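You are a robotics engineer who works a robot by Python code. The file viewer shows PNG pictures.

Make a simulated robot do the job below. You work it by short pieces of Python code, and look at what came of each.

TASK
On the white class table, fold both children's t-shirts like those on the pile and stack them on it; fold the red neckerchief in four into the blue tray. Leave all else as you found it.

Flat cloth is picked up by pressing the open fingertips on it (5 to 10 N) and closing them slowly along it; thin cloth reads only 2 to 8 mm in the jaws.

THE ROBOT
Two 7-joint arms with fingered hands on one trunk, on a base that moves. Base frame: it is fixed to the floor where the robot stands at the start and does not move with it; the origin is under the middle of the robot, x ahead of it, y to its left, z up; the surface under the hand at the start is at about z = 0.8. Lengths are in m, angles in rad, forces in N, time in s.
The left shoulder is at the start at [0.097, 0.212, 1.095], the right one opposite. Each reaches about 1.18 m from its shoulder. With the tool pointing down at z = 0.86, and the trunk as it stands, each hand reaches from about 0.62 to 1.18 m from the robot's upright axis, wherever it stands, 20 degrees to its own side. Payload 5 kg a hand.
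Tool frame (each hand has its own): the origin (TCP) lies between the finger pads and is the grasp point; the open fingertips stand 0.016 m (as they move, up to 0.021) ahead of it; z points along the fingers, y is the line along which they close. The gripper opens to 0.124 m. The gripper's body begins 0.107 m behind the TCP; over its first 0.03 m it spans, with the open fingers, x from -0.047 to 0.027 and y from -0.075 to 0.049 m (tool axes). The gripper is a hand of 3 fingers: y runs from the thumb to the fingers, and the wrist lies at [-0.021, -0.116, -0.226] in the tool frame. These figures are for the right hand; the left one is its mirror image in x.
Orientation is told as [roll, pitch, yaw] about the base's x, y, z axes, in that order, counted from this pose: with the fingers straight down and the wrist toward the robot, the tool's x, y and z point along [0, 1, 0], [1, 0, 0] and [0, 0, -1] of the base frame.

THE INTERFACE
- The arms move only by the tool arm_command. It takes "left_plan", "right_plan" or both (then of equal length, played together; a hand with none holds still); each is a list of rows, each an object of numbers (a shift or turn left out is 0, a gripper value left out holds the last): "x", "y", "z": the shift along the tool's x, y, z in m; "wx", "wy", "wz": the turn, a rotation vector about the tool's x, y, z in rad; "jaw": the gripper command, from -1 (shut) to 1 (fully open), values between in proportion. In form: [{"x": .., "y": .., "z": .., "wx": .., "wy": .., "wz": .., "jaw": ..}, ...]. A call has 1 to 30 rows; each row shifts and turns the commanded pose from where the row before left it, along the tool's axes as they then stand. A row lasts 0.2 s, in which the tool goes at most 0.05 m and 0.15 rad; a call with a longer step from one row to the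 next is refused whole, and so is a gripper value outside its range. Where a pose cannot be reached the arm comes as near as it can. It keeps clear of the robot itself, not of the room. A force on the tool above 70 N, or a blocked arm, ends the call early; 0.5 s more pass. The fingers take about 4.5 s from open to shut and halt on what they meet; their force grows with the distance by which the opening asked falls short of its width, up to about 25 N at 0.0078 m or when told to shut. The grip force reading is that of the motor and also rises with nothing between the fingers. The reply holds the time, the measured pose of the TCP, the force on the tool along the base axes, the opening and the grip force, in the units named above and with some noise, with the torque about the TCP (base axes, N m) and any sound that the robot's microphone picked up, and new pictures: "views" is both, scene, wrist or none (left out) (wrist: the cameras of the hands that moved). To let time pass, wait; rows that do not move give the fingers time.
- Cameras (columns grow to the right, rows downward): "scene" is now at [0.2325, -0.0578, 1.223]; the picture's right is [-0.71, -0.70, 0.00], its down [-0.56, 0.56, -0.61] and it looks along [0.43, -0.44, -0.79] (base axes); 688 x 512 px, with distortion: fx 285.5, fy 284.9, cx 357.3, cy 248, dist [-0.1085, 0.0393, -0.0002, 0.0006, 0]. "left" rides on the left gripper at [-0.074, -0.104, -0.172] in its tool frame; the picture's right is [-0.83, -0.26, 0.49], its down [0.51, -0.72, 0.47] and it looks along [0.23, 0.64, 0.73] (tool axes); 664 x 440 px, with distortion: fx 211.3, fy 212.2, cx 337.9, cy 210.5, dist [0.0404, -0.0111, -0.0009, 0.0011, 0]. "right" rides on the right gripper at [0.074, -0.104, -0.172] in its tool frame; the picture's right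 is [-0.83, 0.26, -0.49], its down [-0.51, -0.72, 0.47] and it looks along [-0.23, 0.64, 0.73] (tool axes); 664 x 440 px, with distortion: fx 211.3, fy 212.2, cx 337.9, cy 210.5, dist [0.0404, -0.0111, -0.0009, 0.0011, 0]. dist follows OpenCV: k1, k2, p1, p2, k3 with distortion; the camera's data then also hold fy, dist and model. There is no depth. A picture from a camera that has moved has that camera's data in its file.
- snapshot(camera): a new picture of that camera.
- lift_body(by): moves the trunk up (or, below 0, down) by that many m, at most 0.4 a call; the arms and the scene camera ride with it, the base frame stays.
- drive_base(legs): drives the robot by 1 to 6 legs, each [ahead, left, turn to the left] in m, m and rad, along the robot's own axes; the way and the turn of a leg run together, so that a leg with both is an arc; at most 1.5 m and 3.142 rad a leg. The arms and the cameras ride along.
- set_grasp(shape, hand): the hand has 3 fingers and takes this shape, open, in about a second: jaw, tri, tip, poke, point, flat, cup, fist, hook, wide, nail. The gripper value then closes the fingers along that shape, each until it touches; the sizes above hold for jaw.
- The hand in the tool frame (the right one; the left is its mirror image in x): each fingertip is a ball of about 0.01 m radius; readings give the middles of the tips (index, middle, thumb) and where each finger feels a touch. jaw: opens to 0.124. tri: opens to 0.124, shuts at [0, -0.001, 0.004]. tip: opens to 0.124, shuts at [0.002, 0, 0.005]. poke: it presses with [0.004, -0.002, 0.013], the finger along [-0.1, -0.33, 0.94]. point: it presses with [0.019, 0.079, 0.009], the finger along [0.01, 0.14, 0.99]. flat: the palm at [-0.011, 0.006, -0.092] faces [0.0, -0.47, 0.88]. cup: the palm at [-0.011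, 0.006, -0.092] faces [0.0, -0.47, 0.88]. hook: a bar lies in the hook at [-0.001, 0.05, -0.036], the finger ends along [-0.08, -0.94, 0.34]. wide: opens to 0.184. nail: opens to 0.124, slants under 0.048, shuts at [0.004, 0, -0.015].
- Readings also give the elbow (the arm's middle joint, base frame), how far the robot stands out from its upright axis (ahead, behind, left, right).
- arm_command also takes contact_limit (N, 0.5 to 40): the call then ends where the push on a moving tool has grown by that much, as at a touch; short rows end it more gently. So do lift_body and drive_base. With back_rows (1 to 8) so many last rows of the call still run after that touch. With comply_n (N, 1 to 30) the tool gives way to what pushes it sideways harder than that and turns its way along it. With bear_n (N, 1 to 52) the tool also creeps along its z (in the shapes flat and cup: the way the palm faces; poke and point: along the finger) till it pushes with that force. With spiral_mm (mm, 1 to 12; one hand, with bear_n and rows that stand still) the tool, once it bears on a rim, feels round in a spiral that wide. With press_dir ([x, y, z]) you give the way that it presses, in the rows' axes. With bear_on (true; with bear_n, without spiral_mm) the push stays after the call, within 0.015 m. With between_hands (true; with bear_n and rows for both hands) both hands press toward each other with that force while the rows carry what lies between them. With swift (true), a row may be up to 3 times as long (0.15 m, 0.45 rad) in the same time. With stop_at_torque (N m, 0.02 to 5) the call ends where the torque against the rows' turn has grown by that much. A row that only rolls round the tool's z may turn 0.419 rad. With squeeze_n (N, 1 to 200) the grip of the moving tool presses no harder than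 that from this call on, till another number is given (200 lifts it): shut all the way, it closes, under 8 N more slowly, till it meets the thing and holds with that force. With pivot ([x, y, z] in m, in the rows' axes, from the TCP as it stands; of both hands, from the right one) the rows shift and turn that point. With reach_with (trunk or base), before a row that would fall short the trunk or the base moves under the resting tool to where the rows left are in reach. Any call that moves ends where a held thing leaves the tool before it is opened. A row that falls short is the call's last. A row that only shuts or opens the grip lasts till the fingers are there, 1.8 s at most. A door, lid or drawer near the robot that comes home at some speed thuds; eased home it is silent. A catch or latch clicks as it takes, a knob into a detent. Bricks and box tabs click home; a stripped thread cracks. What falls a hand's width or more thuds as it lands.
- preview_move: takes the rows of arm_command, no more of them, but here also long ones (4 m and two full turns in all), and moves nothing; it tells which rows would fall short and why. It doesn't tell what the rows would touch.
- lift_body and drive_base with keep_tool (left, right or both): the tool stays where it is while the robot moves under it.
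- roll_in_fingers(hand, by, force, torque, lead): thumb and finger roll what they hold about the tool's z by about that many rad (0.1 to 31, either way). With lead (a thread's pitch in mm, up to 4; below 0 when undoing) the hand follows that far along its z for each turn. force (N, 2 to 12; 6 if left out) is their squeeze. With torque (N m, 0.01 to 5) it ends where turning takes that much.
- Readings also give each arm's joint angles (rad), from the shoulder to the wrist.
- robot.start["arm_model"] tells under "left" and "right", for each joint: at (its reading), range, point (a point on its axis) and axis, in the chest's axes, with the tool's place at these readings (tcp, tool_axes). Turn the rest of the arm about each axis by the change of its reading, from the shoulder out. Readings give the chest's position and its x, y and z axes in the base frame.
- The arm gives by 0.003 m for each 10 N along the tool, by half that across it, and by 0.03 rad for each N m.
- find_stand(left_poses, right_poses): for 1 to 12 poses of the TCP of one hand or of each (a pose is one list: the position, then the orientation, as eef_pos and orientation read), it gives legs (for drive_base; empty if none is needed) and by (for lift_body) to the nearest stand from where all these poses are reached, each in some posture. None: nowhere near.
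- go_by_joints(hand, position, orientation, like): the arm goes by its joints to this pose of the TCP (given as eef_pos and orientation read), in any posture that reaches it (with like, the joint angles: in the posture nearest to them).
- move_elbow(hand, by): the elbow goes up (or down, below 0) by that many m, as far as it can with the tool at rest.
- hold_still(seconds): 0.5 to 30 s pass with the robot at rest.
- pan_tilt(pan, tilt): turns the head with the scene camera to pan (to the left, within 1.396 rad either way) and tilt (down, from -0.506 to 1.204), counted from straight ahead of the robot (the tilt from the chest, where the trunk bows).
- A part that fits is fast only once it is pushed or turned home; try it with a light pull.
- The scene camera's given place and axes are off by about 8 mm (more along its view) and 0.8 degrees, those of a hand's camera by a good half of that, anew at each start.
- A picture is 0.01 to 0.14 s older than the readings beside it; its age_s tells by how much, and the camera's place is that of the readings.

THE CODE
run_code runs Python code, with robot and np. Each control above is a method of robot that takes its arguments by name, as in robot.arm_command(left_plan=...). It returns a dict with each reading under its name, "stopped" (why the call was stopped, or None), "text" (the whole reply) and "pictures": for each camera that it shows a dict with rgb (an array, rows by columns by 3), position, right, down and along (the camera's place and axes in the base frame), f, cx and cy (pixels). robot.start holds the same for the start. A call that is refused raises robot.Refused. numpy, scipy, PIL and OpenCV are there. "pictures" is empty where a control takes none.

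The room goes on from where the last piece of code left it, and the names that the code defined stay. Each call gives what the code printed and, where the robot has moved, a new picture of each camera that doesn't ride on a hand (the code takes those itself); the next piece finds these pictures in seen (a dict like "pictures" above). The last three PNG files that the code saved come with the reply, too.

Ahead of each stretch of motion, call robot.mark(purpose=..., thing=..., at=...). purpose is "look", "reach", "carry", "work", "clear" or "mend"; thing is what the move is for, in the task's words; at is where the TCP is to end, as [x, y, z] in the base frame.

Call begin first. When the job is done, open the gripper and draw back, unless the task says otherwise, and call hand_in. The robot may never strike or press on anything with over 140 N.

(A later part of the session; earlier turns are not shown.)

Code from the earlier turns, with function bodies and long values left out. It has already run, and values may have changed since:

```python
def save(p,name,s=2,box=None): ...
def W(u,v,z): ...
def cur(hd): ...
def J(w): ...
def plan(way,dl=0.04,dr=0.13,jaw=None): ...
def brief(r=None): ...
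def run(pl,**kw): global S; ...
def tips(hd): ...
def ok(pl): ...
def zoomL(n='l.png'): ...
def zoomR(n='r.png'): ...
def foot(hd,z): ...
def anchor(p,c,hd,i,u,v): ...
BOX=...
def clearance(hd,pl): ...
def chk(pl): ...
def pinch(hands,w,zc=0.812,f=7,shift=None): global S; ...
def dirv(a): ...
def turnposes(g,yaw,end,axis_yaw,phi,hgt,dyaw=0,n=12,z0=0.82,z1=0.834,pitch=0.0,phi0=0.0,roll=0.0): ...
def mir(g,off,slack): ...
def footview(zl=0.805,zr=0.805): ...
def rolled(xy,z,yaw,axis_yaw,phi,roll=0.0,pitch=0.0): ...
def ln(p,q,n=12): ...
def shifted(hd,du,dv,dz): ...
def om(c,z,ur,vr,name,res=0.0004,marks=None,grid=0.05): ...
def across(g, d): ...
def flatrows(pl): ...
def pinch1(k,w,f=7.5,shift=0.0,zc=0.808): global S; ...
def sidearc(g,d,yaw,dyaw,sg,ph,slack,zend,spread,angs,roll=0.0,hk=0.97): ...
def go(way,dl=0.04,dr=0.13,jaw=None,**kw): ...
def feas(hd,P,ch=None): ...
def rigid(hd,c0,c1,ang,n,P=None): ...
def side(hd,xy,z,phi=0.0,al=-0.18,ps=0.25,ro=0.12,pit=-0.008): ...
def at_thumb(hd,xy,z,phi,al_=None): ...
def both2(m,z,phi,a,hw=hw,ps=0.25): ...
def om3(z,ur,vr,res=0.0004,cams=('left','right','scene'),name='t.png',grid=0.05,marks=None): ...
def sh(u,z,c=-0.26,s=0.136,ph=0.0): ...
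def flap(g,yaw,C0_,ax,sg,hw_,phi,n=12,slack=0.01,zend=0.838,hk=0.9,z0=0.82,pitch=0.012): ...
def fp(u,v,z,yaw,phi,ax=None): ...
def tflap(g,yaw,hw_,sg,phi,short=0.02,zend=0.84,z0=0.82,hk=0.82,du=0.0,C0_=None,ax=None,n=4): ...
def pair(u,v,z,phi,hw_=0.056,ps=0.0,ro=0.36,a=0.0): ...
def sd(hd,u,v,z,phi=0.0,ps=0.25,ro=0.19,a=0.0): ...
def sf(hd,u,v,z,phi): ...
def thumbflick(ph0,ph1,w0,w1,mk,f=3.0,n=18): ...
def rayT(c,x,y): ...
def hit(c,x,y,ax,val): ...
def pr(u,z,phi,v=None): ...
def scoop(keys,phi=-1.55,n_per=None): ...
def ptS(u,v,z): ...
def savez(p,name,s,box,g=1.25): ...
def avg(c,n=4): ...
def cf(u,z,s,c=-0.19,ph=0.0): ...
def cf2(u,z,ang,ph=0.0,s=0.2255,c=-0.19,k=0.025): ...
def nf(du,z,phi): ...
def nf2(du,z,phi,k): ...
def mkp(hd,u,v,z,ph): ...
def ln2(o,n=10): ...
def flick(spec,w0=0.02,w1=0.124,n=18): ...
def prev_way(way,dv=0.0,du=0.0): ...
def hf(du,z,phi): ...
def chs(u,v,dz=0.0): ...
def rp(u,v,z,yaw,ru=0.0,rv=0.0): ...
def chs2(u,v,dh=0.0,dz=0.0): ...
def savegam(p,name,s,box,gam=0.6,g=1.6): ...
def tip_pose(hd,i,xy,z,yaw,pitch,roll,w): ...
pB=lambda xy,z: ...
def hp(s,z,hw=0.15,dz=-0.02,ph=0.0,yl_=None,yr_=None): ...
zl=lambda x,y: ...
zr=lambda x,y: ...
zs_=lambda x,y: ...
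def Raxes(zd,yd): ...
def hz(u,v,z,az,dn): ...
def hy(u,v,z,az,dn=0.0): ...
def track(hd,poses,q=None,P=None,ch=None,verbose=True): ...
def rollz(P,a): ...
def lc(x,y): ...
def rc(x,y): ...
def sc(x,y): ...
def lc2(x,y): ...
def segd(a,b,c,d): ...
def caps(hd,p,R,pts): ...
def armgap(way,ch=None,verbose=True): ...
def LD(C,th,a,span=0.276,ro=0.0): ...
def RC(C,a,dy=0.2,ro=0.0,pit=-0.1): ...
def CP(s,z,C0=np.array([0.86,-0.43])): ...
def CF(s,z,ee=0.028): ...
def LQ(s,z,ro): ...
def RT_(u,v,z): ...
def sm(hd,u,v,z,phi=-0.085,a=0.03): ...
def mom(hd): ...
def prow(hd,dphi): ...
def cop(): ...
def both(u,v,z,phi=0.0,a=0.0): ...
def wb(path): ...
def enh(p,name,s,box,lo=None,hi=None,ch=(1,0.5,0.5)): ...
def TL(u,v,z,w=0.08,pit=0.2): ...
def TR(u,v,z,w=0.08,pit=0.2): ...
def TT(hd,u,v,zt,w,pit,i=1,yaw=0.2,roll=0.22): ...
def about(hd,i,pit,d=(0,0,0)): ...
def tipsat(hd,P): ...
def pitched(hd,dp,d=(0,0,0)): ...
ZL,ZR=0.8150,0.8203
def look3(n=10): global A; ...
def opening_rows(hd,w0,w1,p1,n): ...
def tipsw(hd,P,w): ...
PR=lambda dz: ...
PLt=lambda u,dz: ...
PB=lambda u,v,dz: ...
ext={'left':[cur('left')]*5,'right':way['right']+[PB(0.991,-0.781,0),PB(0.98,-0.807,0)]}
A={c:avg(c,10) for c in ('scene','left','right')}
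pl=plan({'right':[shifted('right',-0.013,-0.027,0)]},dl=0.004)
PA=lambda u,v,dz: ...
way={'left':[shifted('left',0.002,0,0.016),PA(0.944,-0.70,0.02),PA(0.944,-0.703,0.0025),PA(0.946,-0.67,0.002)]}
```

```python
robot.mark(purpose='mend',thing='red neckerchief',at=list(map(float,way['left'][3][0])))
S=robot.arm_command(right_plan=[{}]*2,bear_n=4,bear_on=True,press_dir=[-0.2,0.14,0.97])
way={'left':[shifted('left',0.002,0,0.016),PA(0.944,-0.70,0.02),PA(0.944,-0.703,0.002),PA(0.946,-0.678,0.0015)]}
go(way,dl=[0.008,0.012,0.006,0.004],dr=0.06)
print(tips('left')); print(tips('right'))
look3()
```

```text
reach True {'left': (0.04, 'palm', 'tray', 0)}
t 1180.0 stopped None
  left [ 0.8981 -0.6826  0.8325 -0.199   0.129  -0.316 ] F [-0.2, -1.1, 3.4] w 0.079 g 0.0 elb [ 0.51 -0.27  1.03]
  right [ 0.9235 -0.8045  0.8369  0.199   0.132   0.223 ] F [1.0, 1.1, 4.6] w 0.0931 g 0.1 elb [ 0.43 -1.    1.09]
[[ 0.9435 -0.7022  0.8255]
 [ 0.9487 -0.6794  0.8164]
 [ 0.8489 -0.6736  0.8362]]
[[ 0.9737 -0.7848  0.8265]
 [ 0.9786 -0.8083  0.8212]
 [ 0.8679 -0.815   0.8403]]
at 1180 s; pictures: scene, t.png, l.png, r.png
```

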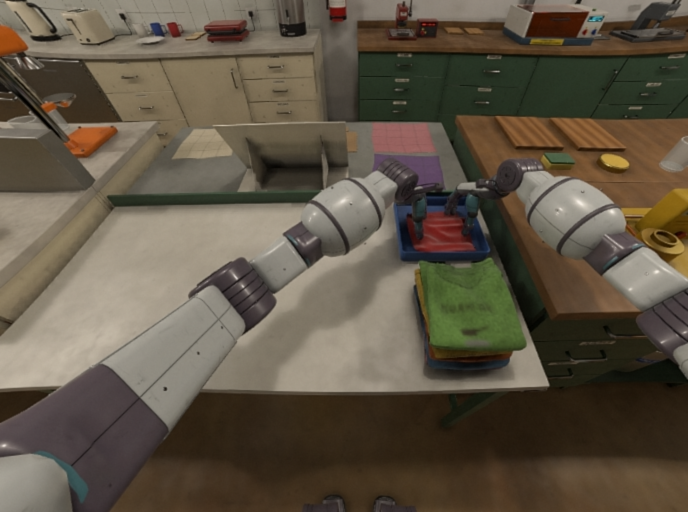

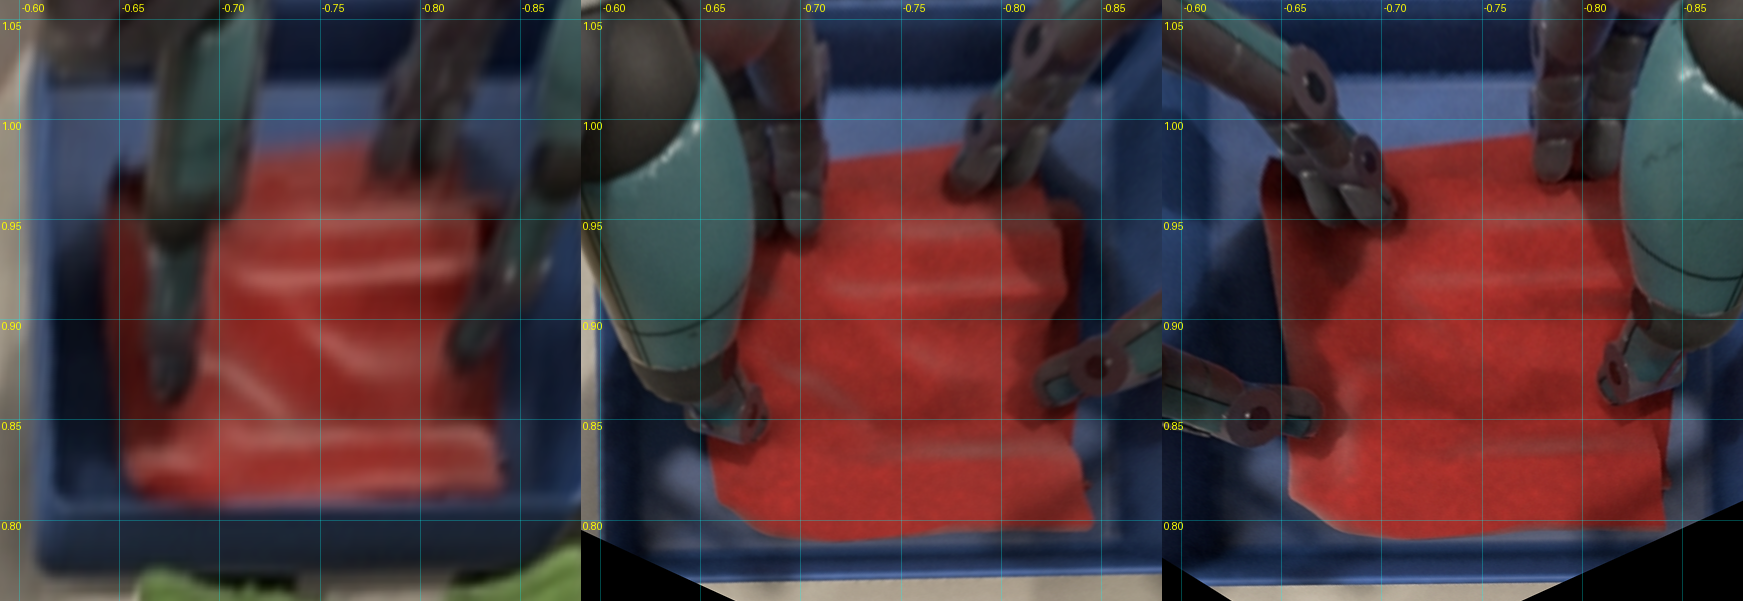

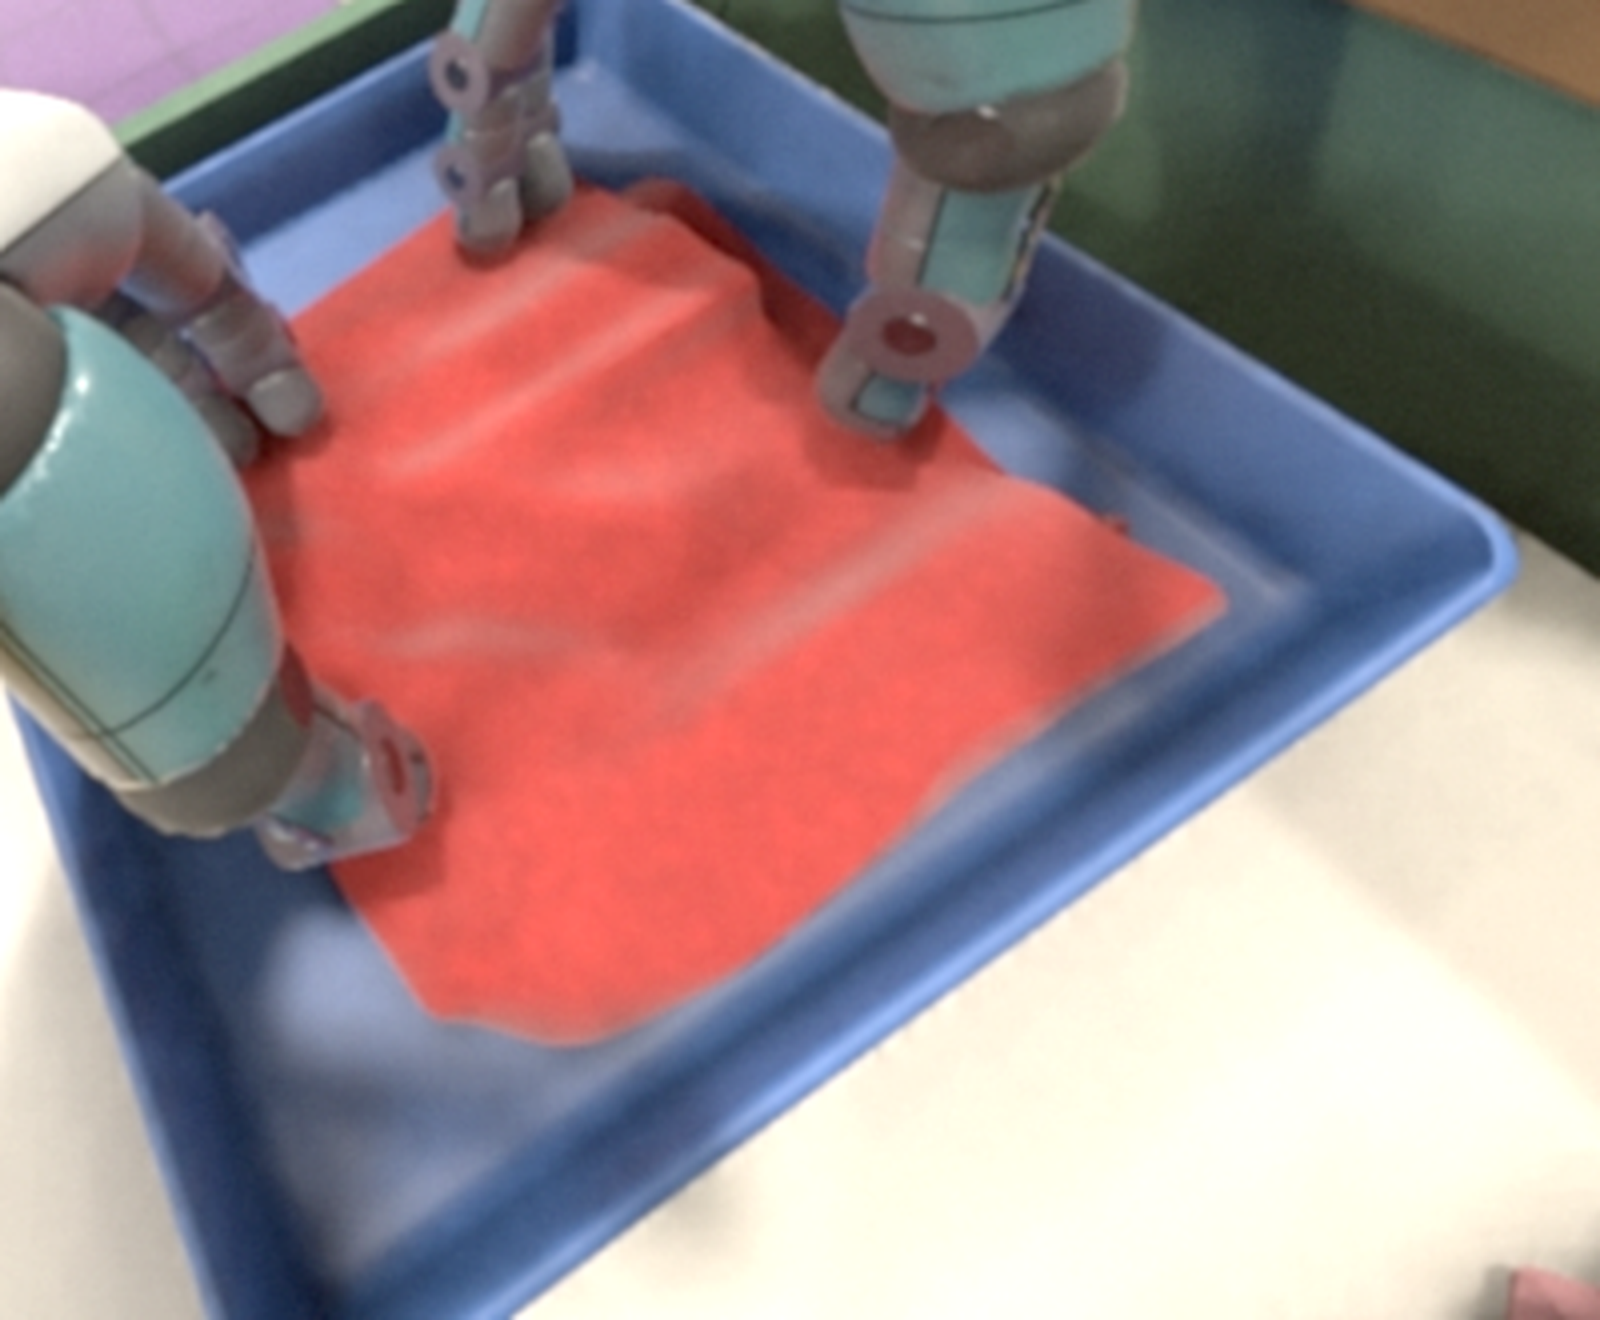

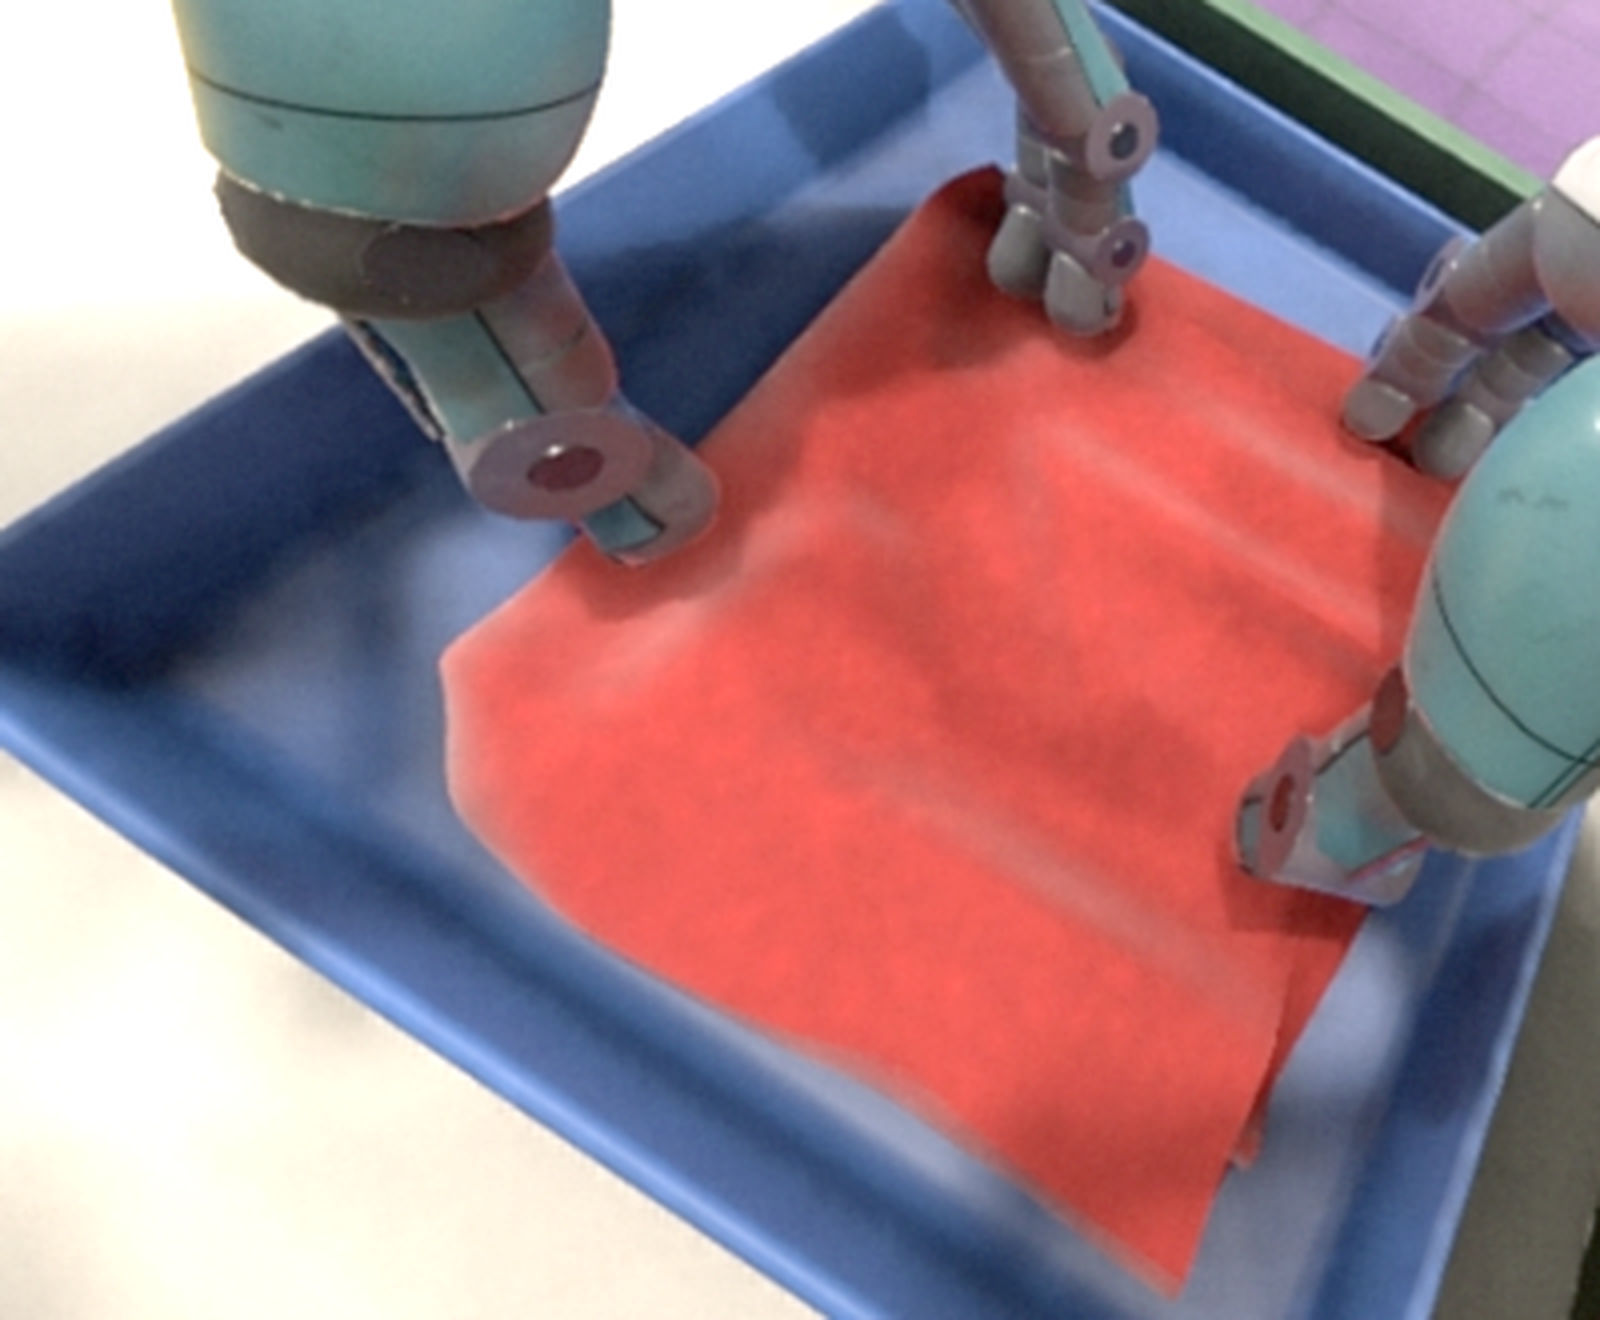

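```python
robot.mark(purpose='clear',thing='red neckerchief',at=list(map(float,W(0.86,-0.82,0.93))))
way={'left':[shifted('left',0,0.002,0.018),shifted('left',-0.01,0.02,0.06),shifted('left',-0.03,0.05,0.10)],'right':[shifted('right',0,0,0.018),shifted('right',-0.015,-0.006,0.06),shifted('right',-0.06,-0.015,0.10)]}
go(way,dl=[0.007,0.014,0.02],jaw={'left':[None,J(0.1),1],'right':[None,J(0.11),1]})
A={c:avg(c,30) for c in ('scene','left','right')}
om3(0.811,(0.76,1.06),(-0.88,-0.59),0.0005,cams=('scene','left','right'))
savegam(A['left'],'l.png',4,(264,110,664,440),0.75,1.6); savegam(A['right'],'r.png',4,(0,110,400,440),0.75,1.9)
```

```text
reach True {'left': (0.049, 'palm', 'tray', 0), 'right': (0.047, 'fore', 'jig', 10)}
t 1182.8 stopped None
  left [ 0.8696 -0.632   0.9312 -0.198   0.136  -0.316 ] F [0.8, -0.6, -0.2] w 0.1159 g 0.0 elb [ 0.52 -0.2   1.05]
  right [ 0.8647 -0.8185  0.9358  0.197   0.14    0.223 ] F [0.7, -0.2, 0.9] w 0.1167 g 0.0 elb [ 0.38 -1.06  1.13]
at 1197 s; pictures: scene, t.png, l.png, r.png
```

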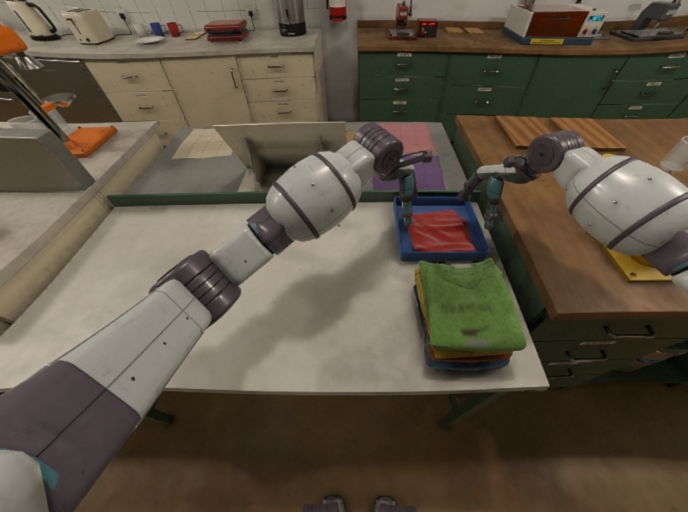

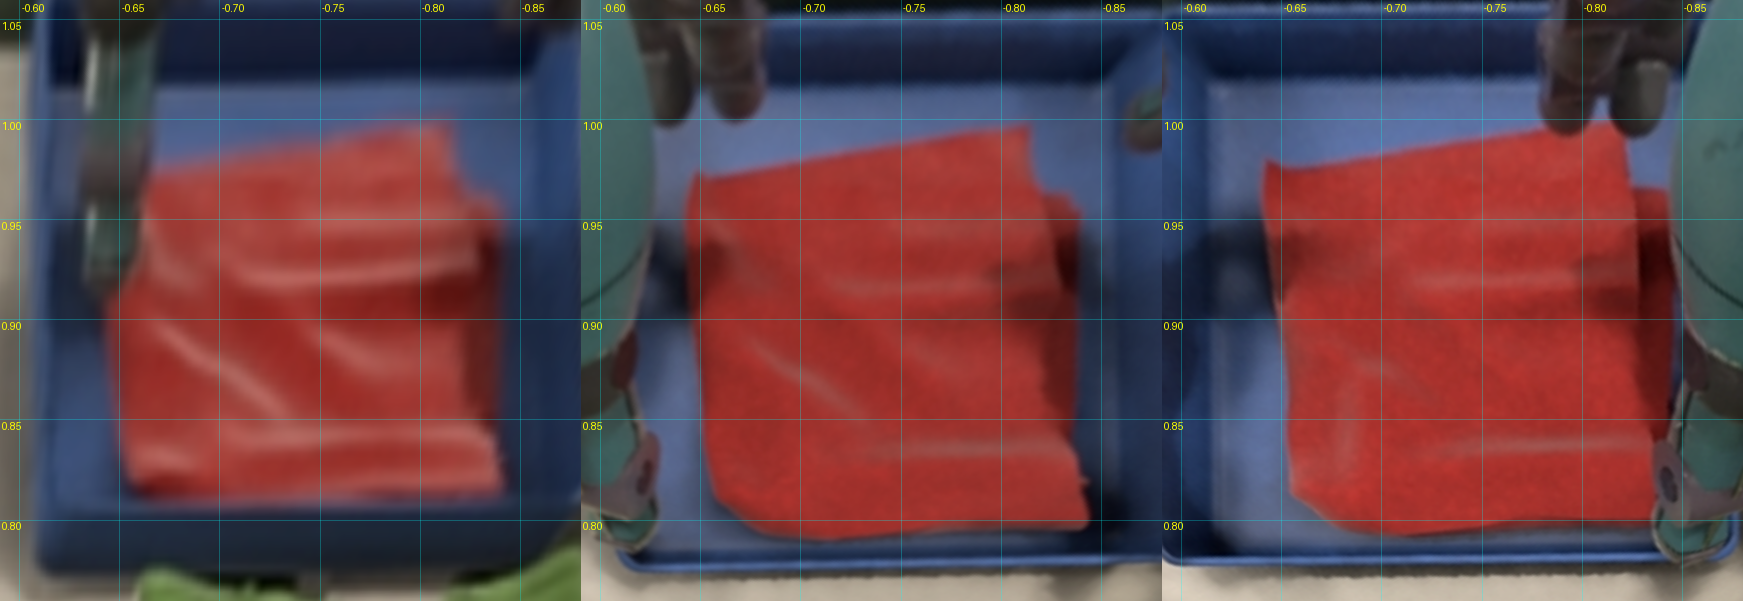

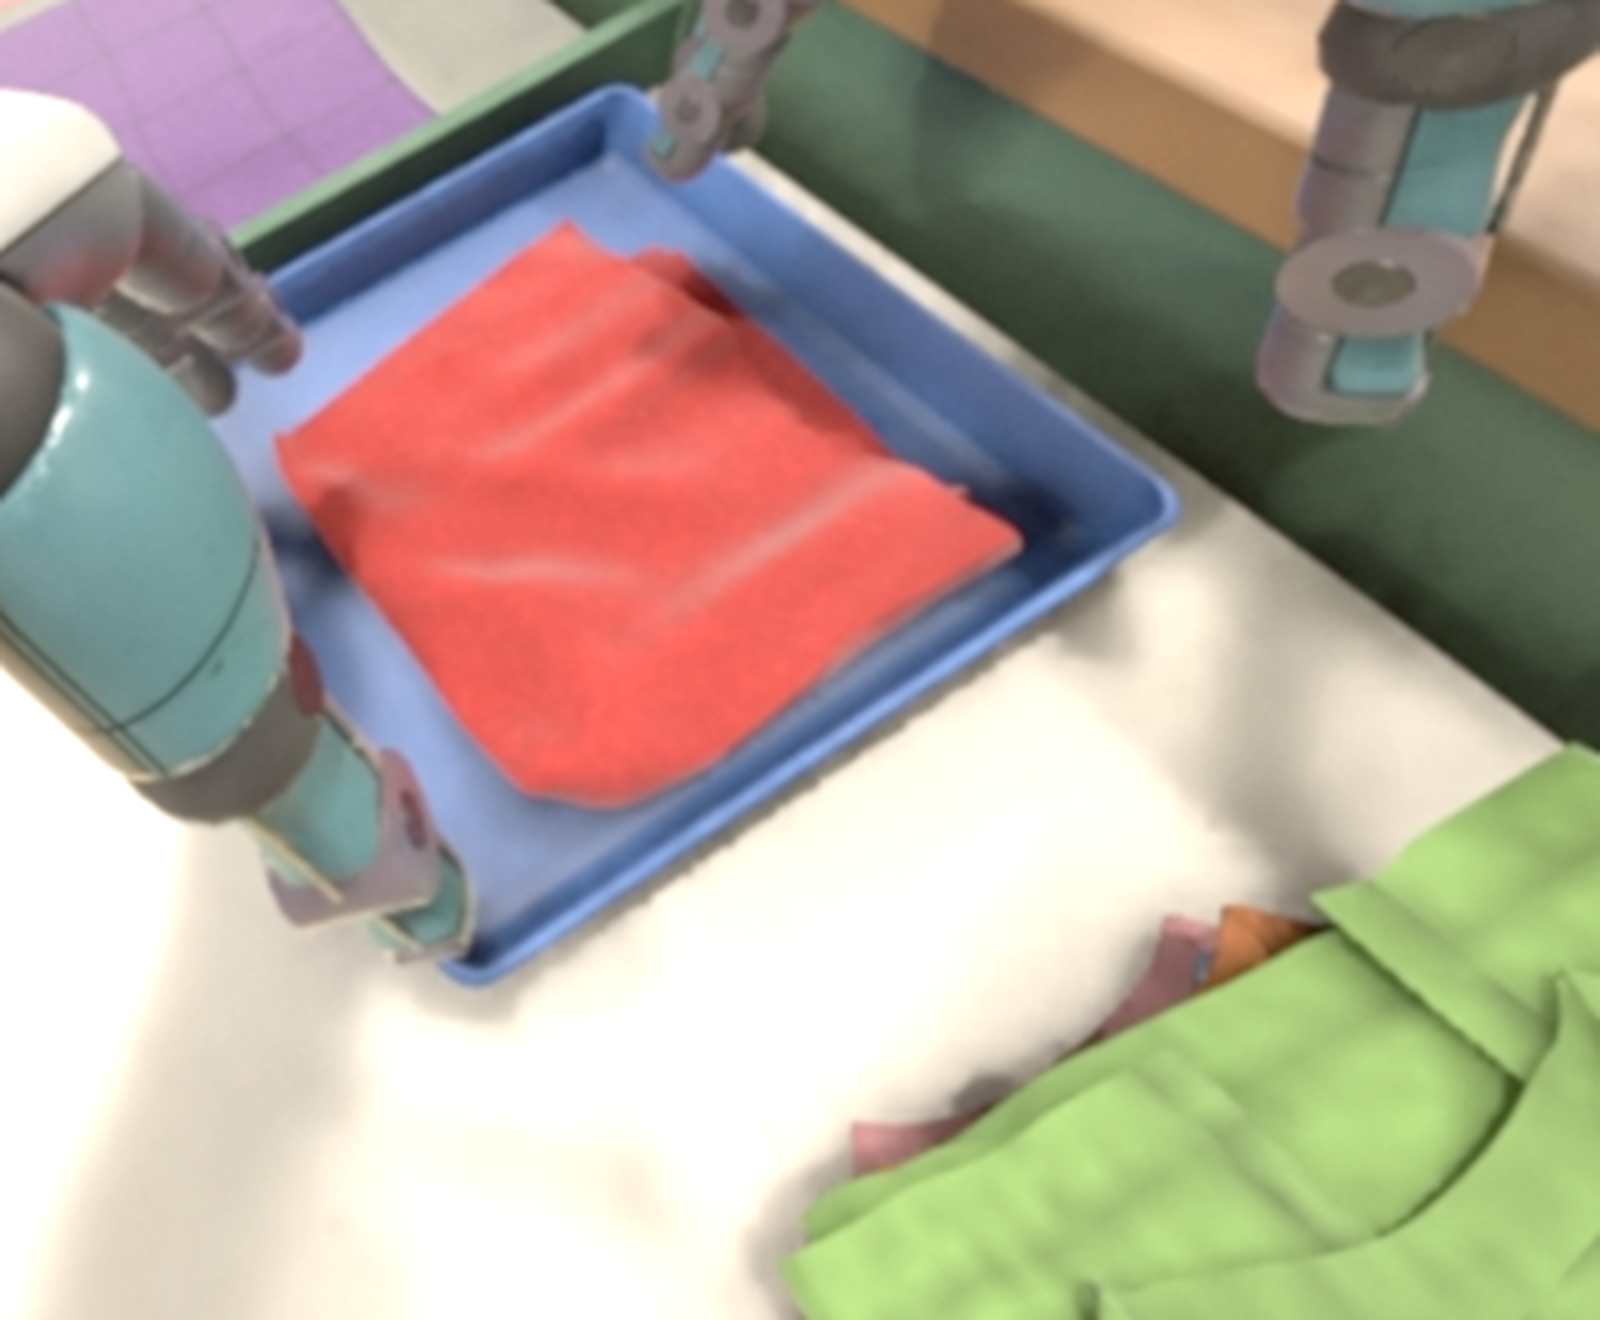

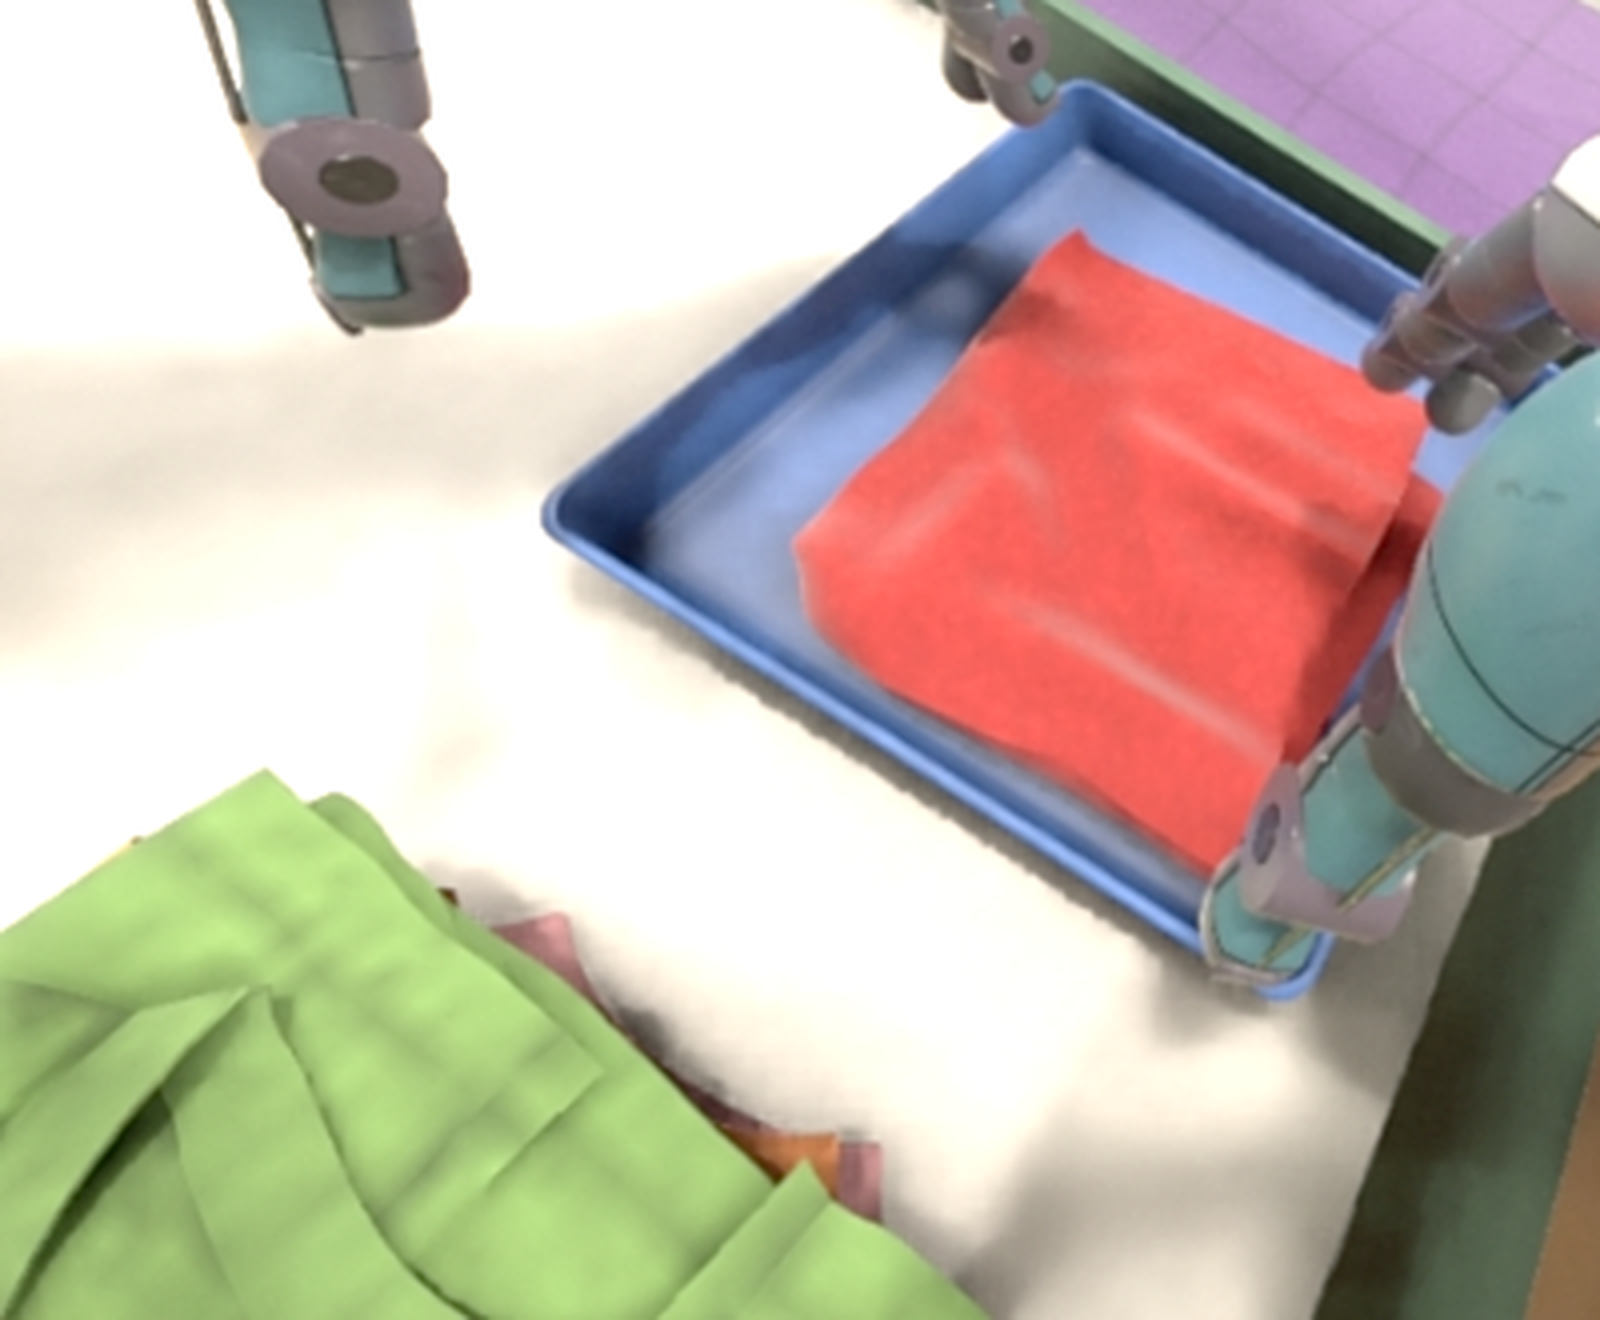

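```python
for b in BOX: print(b)
way={'left':[shifted('left',-0.02,0.05,0.06),shifted('left',-0.09,0.17,0.13)],'right':[shifted('right',-0.01,0.02,0.07),shifted('right',-0.07,0.09,0.15)]}
armgap(way); print(chk(plan(way,dl=0.025)))
```

```text
((0.4, 1.04), (-0.9, 0.44), 0.802, 'table')
((0.76, 1.04), (-0.87, -0.59), 0.865, 'tray')
((0.45, 0.72), (-0.85, -0.62), 0.93, 'pile')
((1.03, 1.06), (-0.92, 0.46), 0.865, 'rail')
((0.46, 2), (-2, -0.96), 0.93, 'bench')
((0.5, 2), (0.435, 2), 0.93, 'counter')
((0.54, 0.68), (0.48, 0.59), 1.015, 'mug')
((0.85, 1.1), (0.5, 1.2), 1.15, 'box')
((1.12, 1.5), (-0.55, -0.05), 1.08, 'carton')
((0.68, 0.92), (0.62, 0.9), 1.16, 'blender')
((0.64, 0.9), (-1.3, -1.1), 1.22, 'jig')
0 (0.133, 'cam', 'cam') {'left': 0, 'right': 0} L [ 1.2  0.3 -0.9  1.6  0.8 -1.4  0.9] R [ 1.2  0.9 -0.8  1.6  1.2 -1.2  0.4]
1 (0.162, 'cam', 'cam') {'left': 0, 'right': 0} L [ 1.2  0.6 -0.7  1.9  0.9 -1.5  0.9] R [ 1.3  0.9 -0.8  1.9  1.2 -1.4  0.6]
reach True {'left': (0.157, 'palm', 'tray', 0), 'right': (0.05, 'fore', 'jig', 0)}
True
at 1199 s; pictures: scene
```

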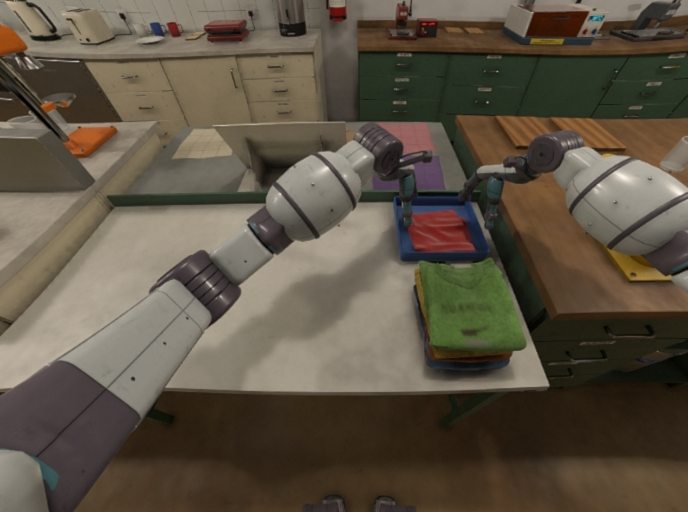

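```python
robot.mark(purpose='clear',thing='red neckerchief',at=list(map(float,way['right'][1][0])))
go(way,dl=0.025)
A={c:avg(c,8) for c in ('scene','left','right')}
savegam(A['scene'],'a.png',6,(370,170,570,400),0.85,1.35)
save(A['left'],'l.png',2); save(A['right'],'r.png',2)
```

```text
reach True {'left': (0.157, 'palm', 'tray', 0), 'right': (0.05, 'fore', 'jig', 0)}
t 1202.4 stopped None
  left [ 0.7787 -0.4622  1.0601 -0.198   0.136  -0.316 ] F [0.9, -0.3, -0.7] w 0.1159 g 0.1 elb [ 0.47 -0.05  1.08]
  right [ 0.7944 -0.7299  1.0858  0.197   0.141   0.225 ] F [0.9, -0.1, 0.8] w 0.1167 g 0.0 elb [ 0.39 -1.07  1.17]
at 1206 s; pictures: scene, a.png, l.png, r.png
```

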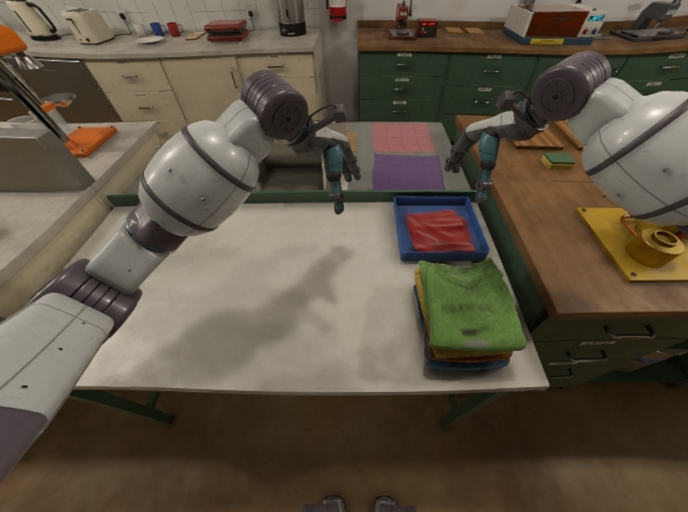

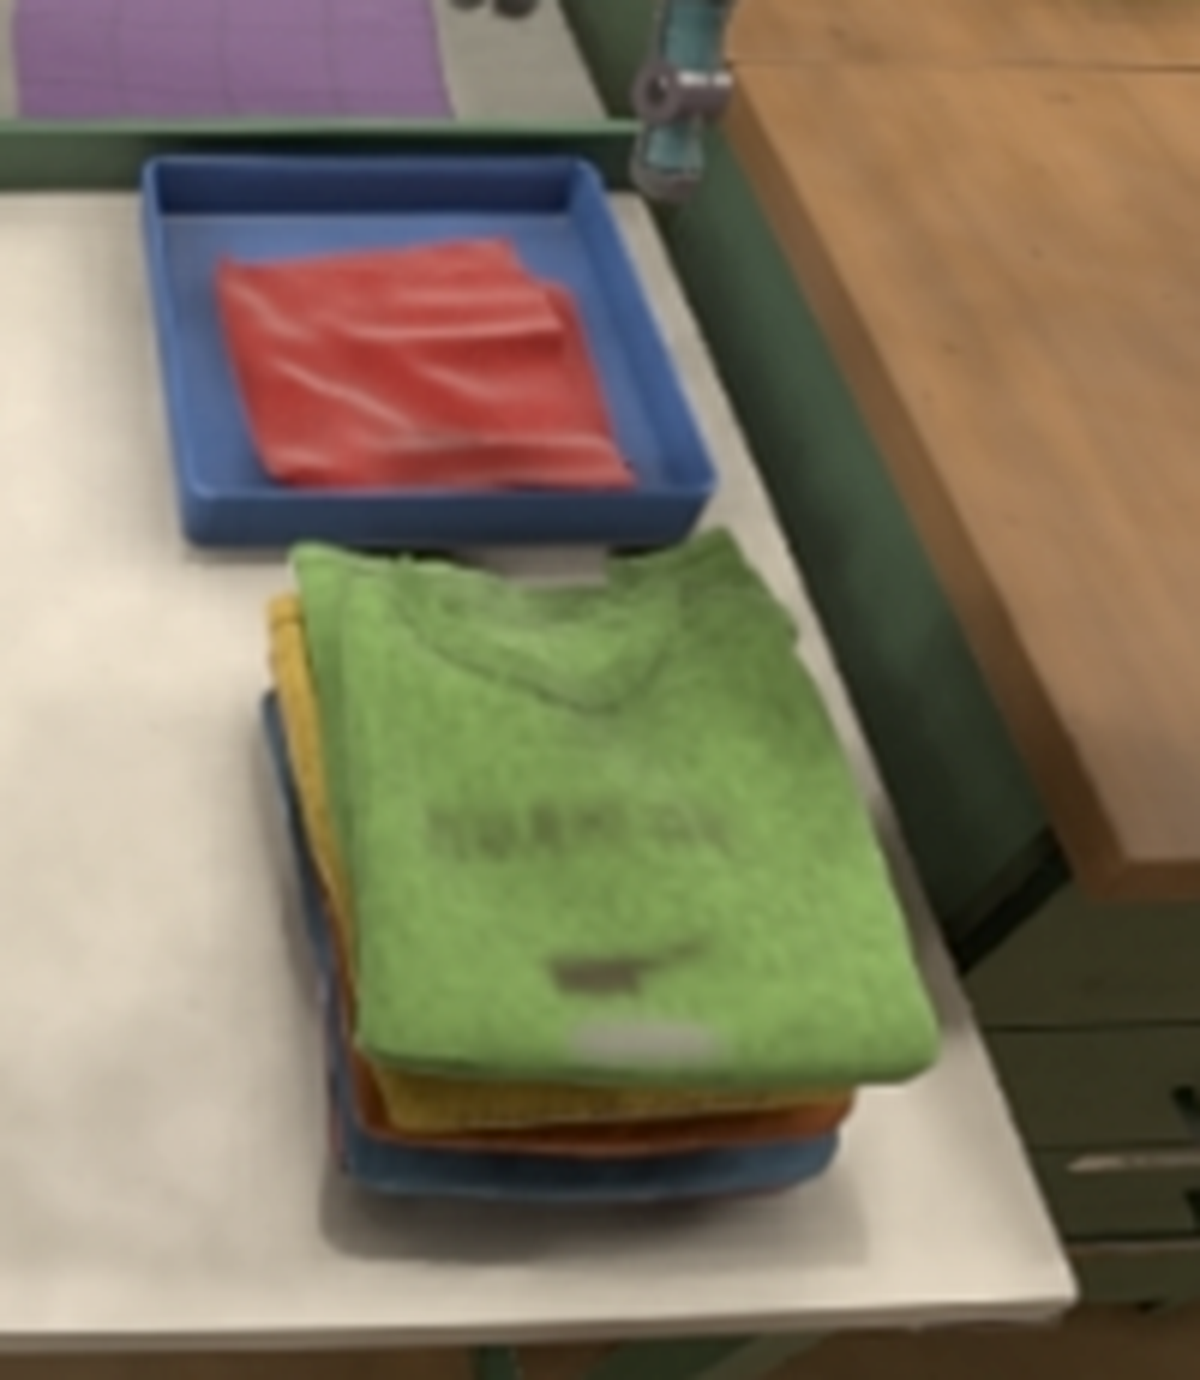

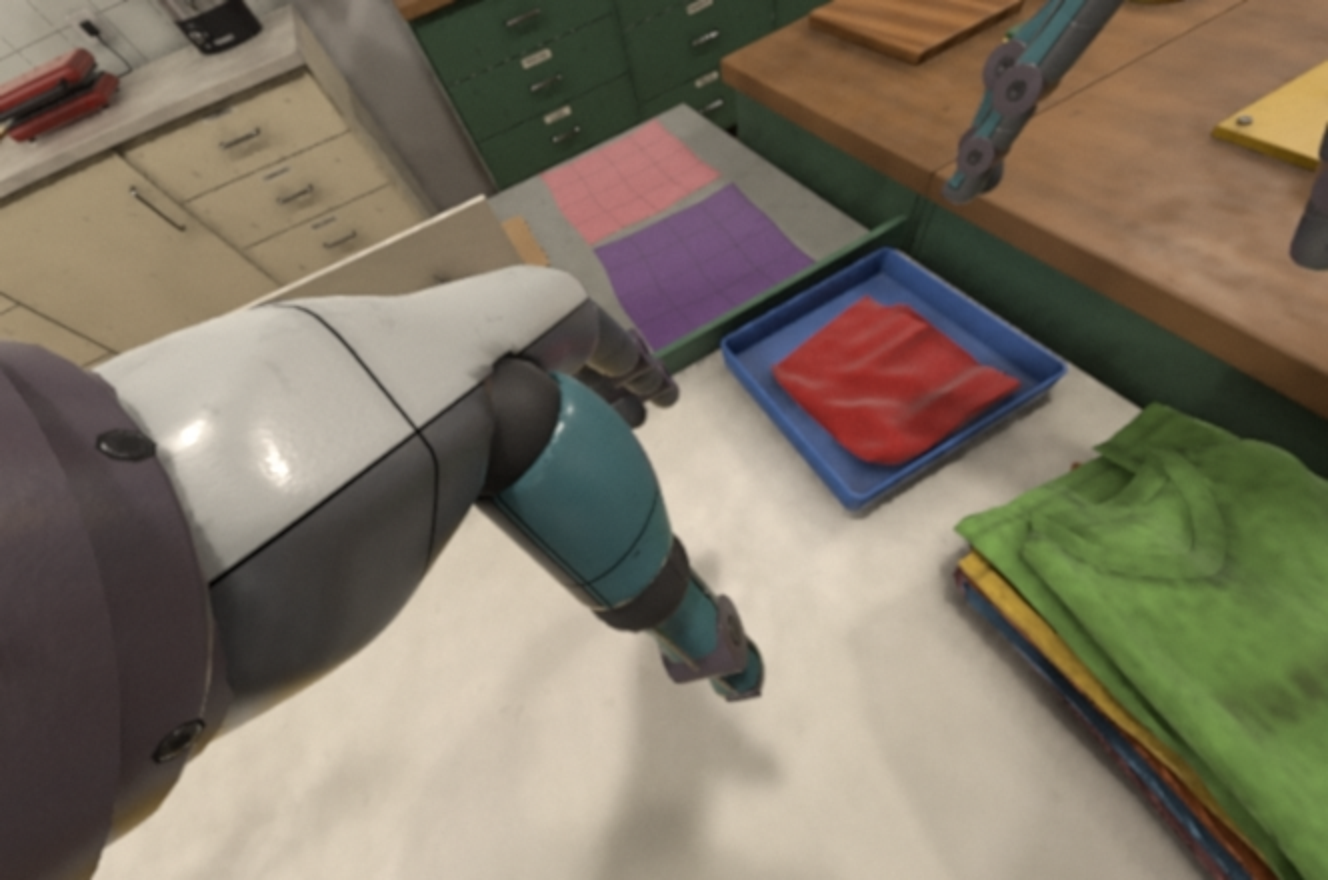

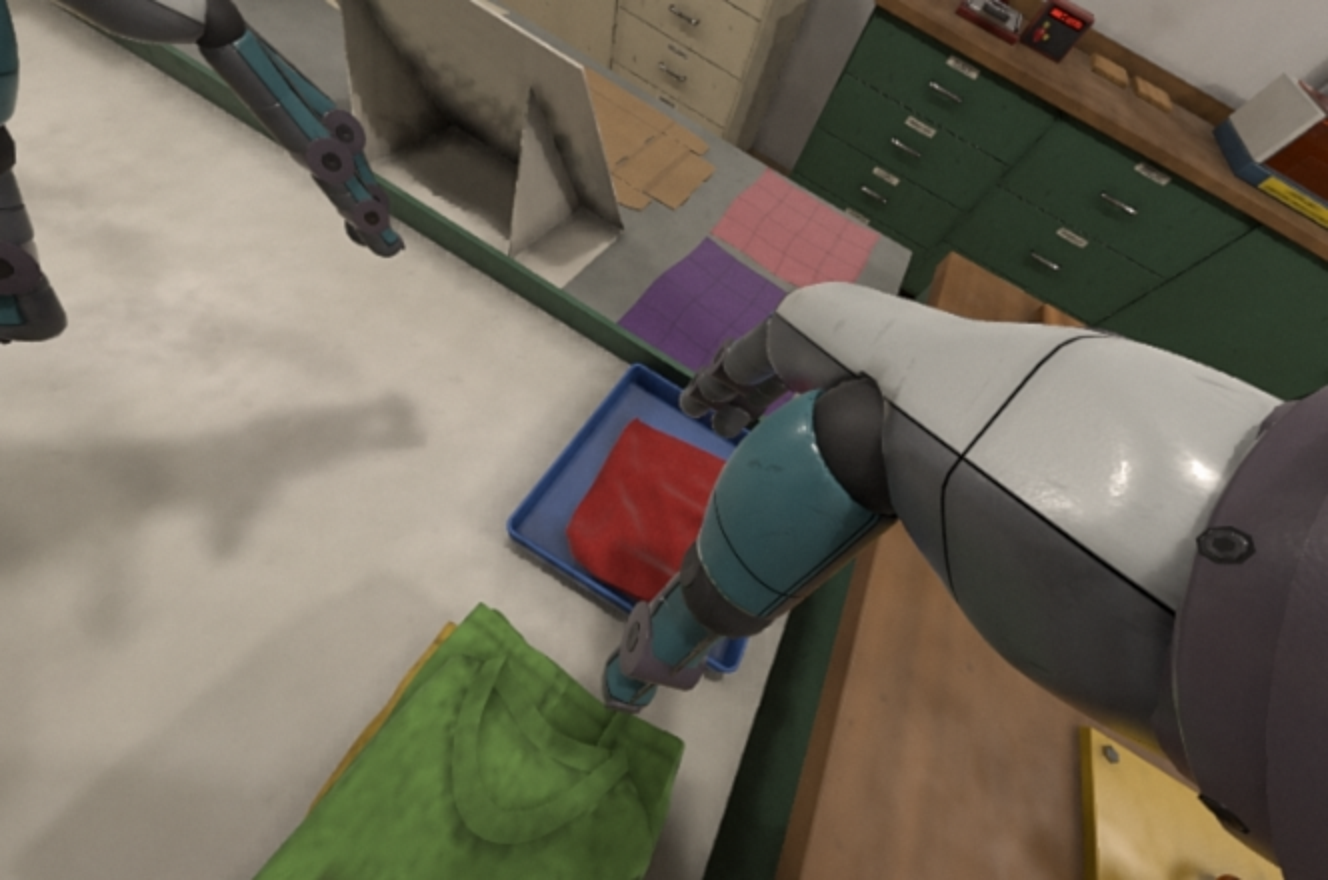

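Request:
hand_in()

```text
Handed in.
```

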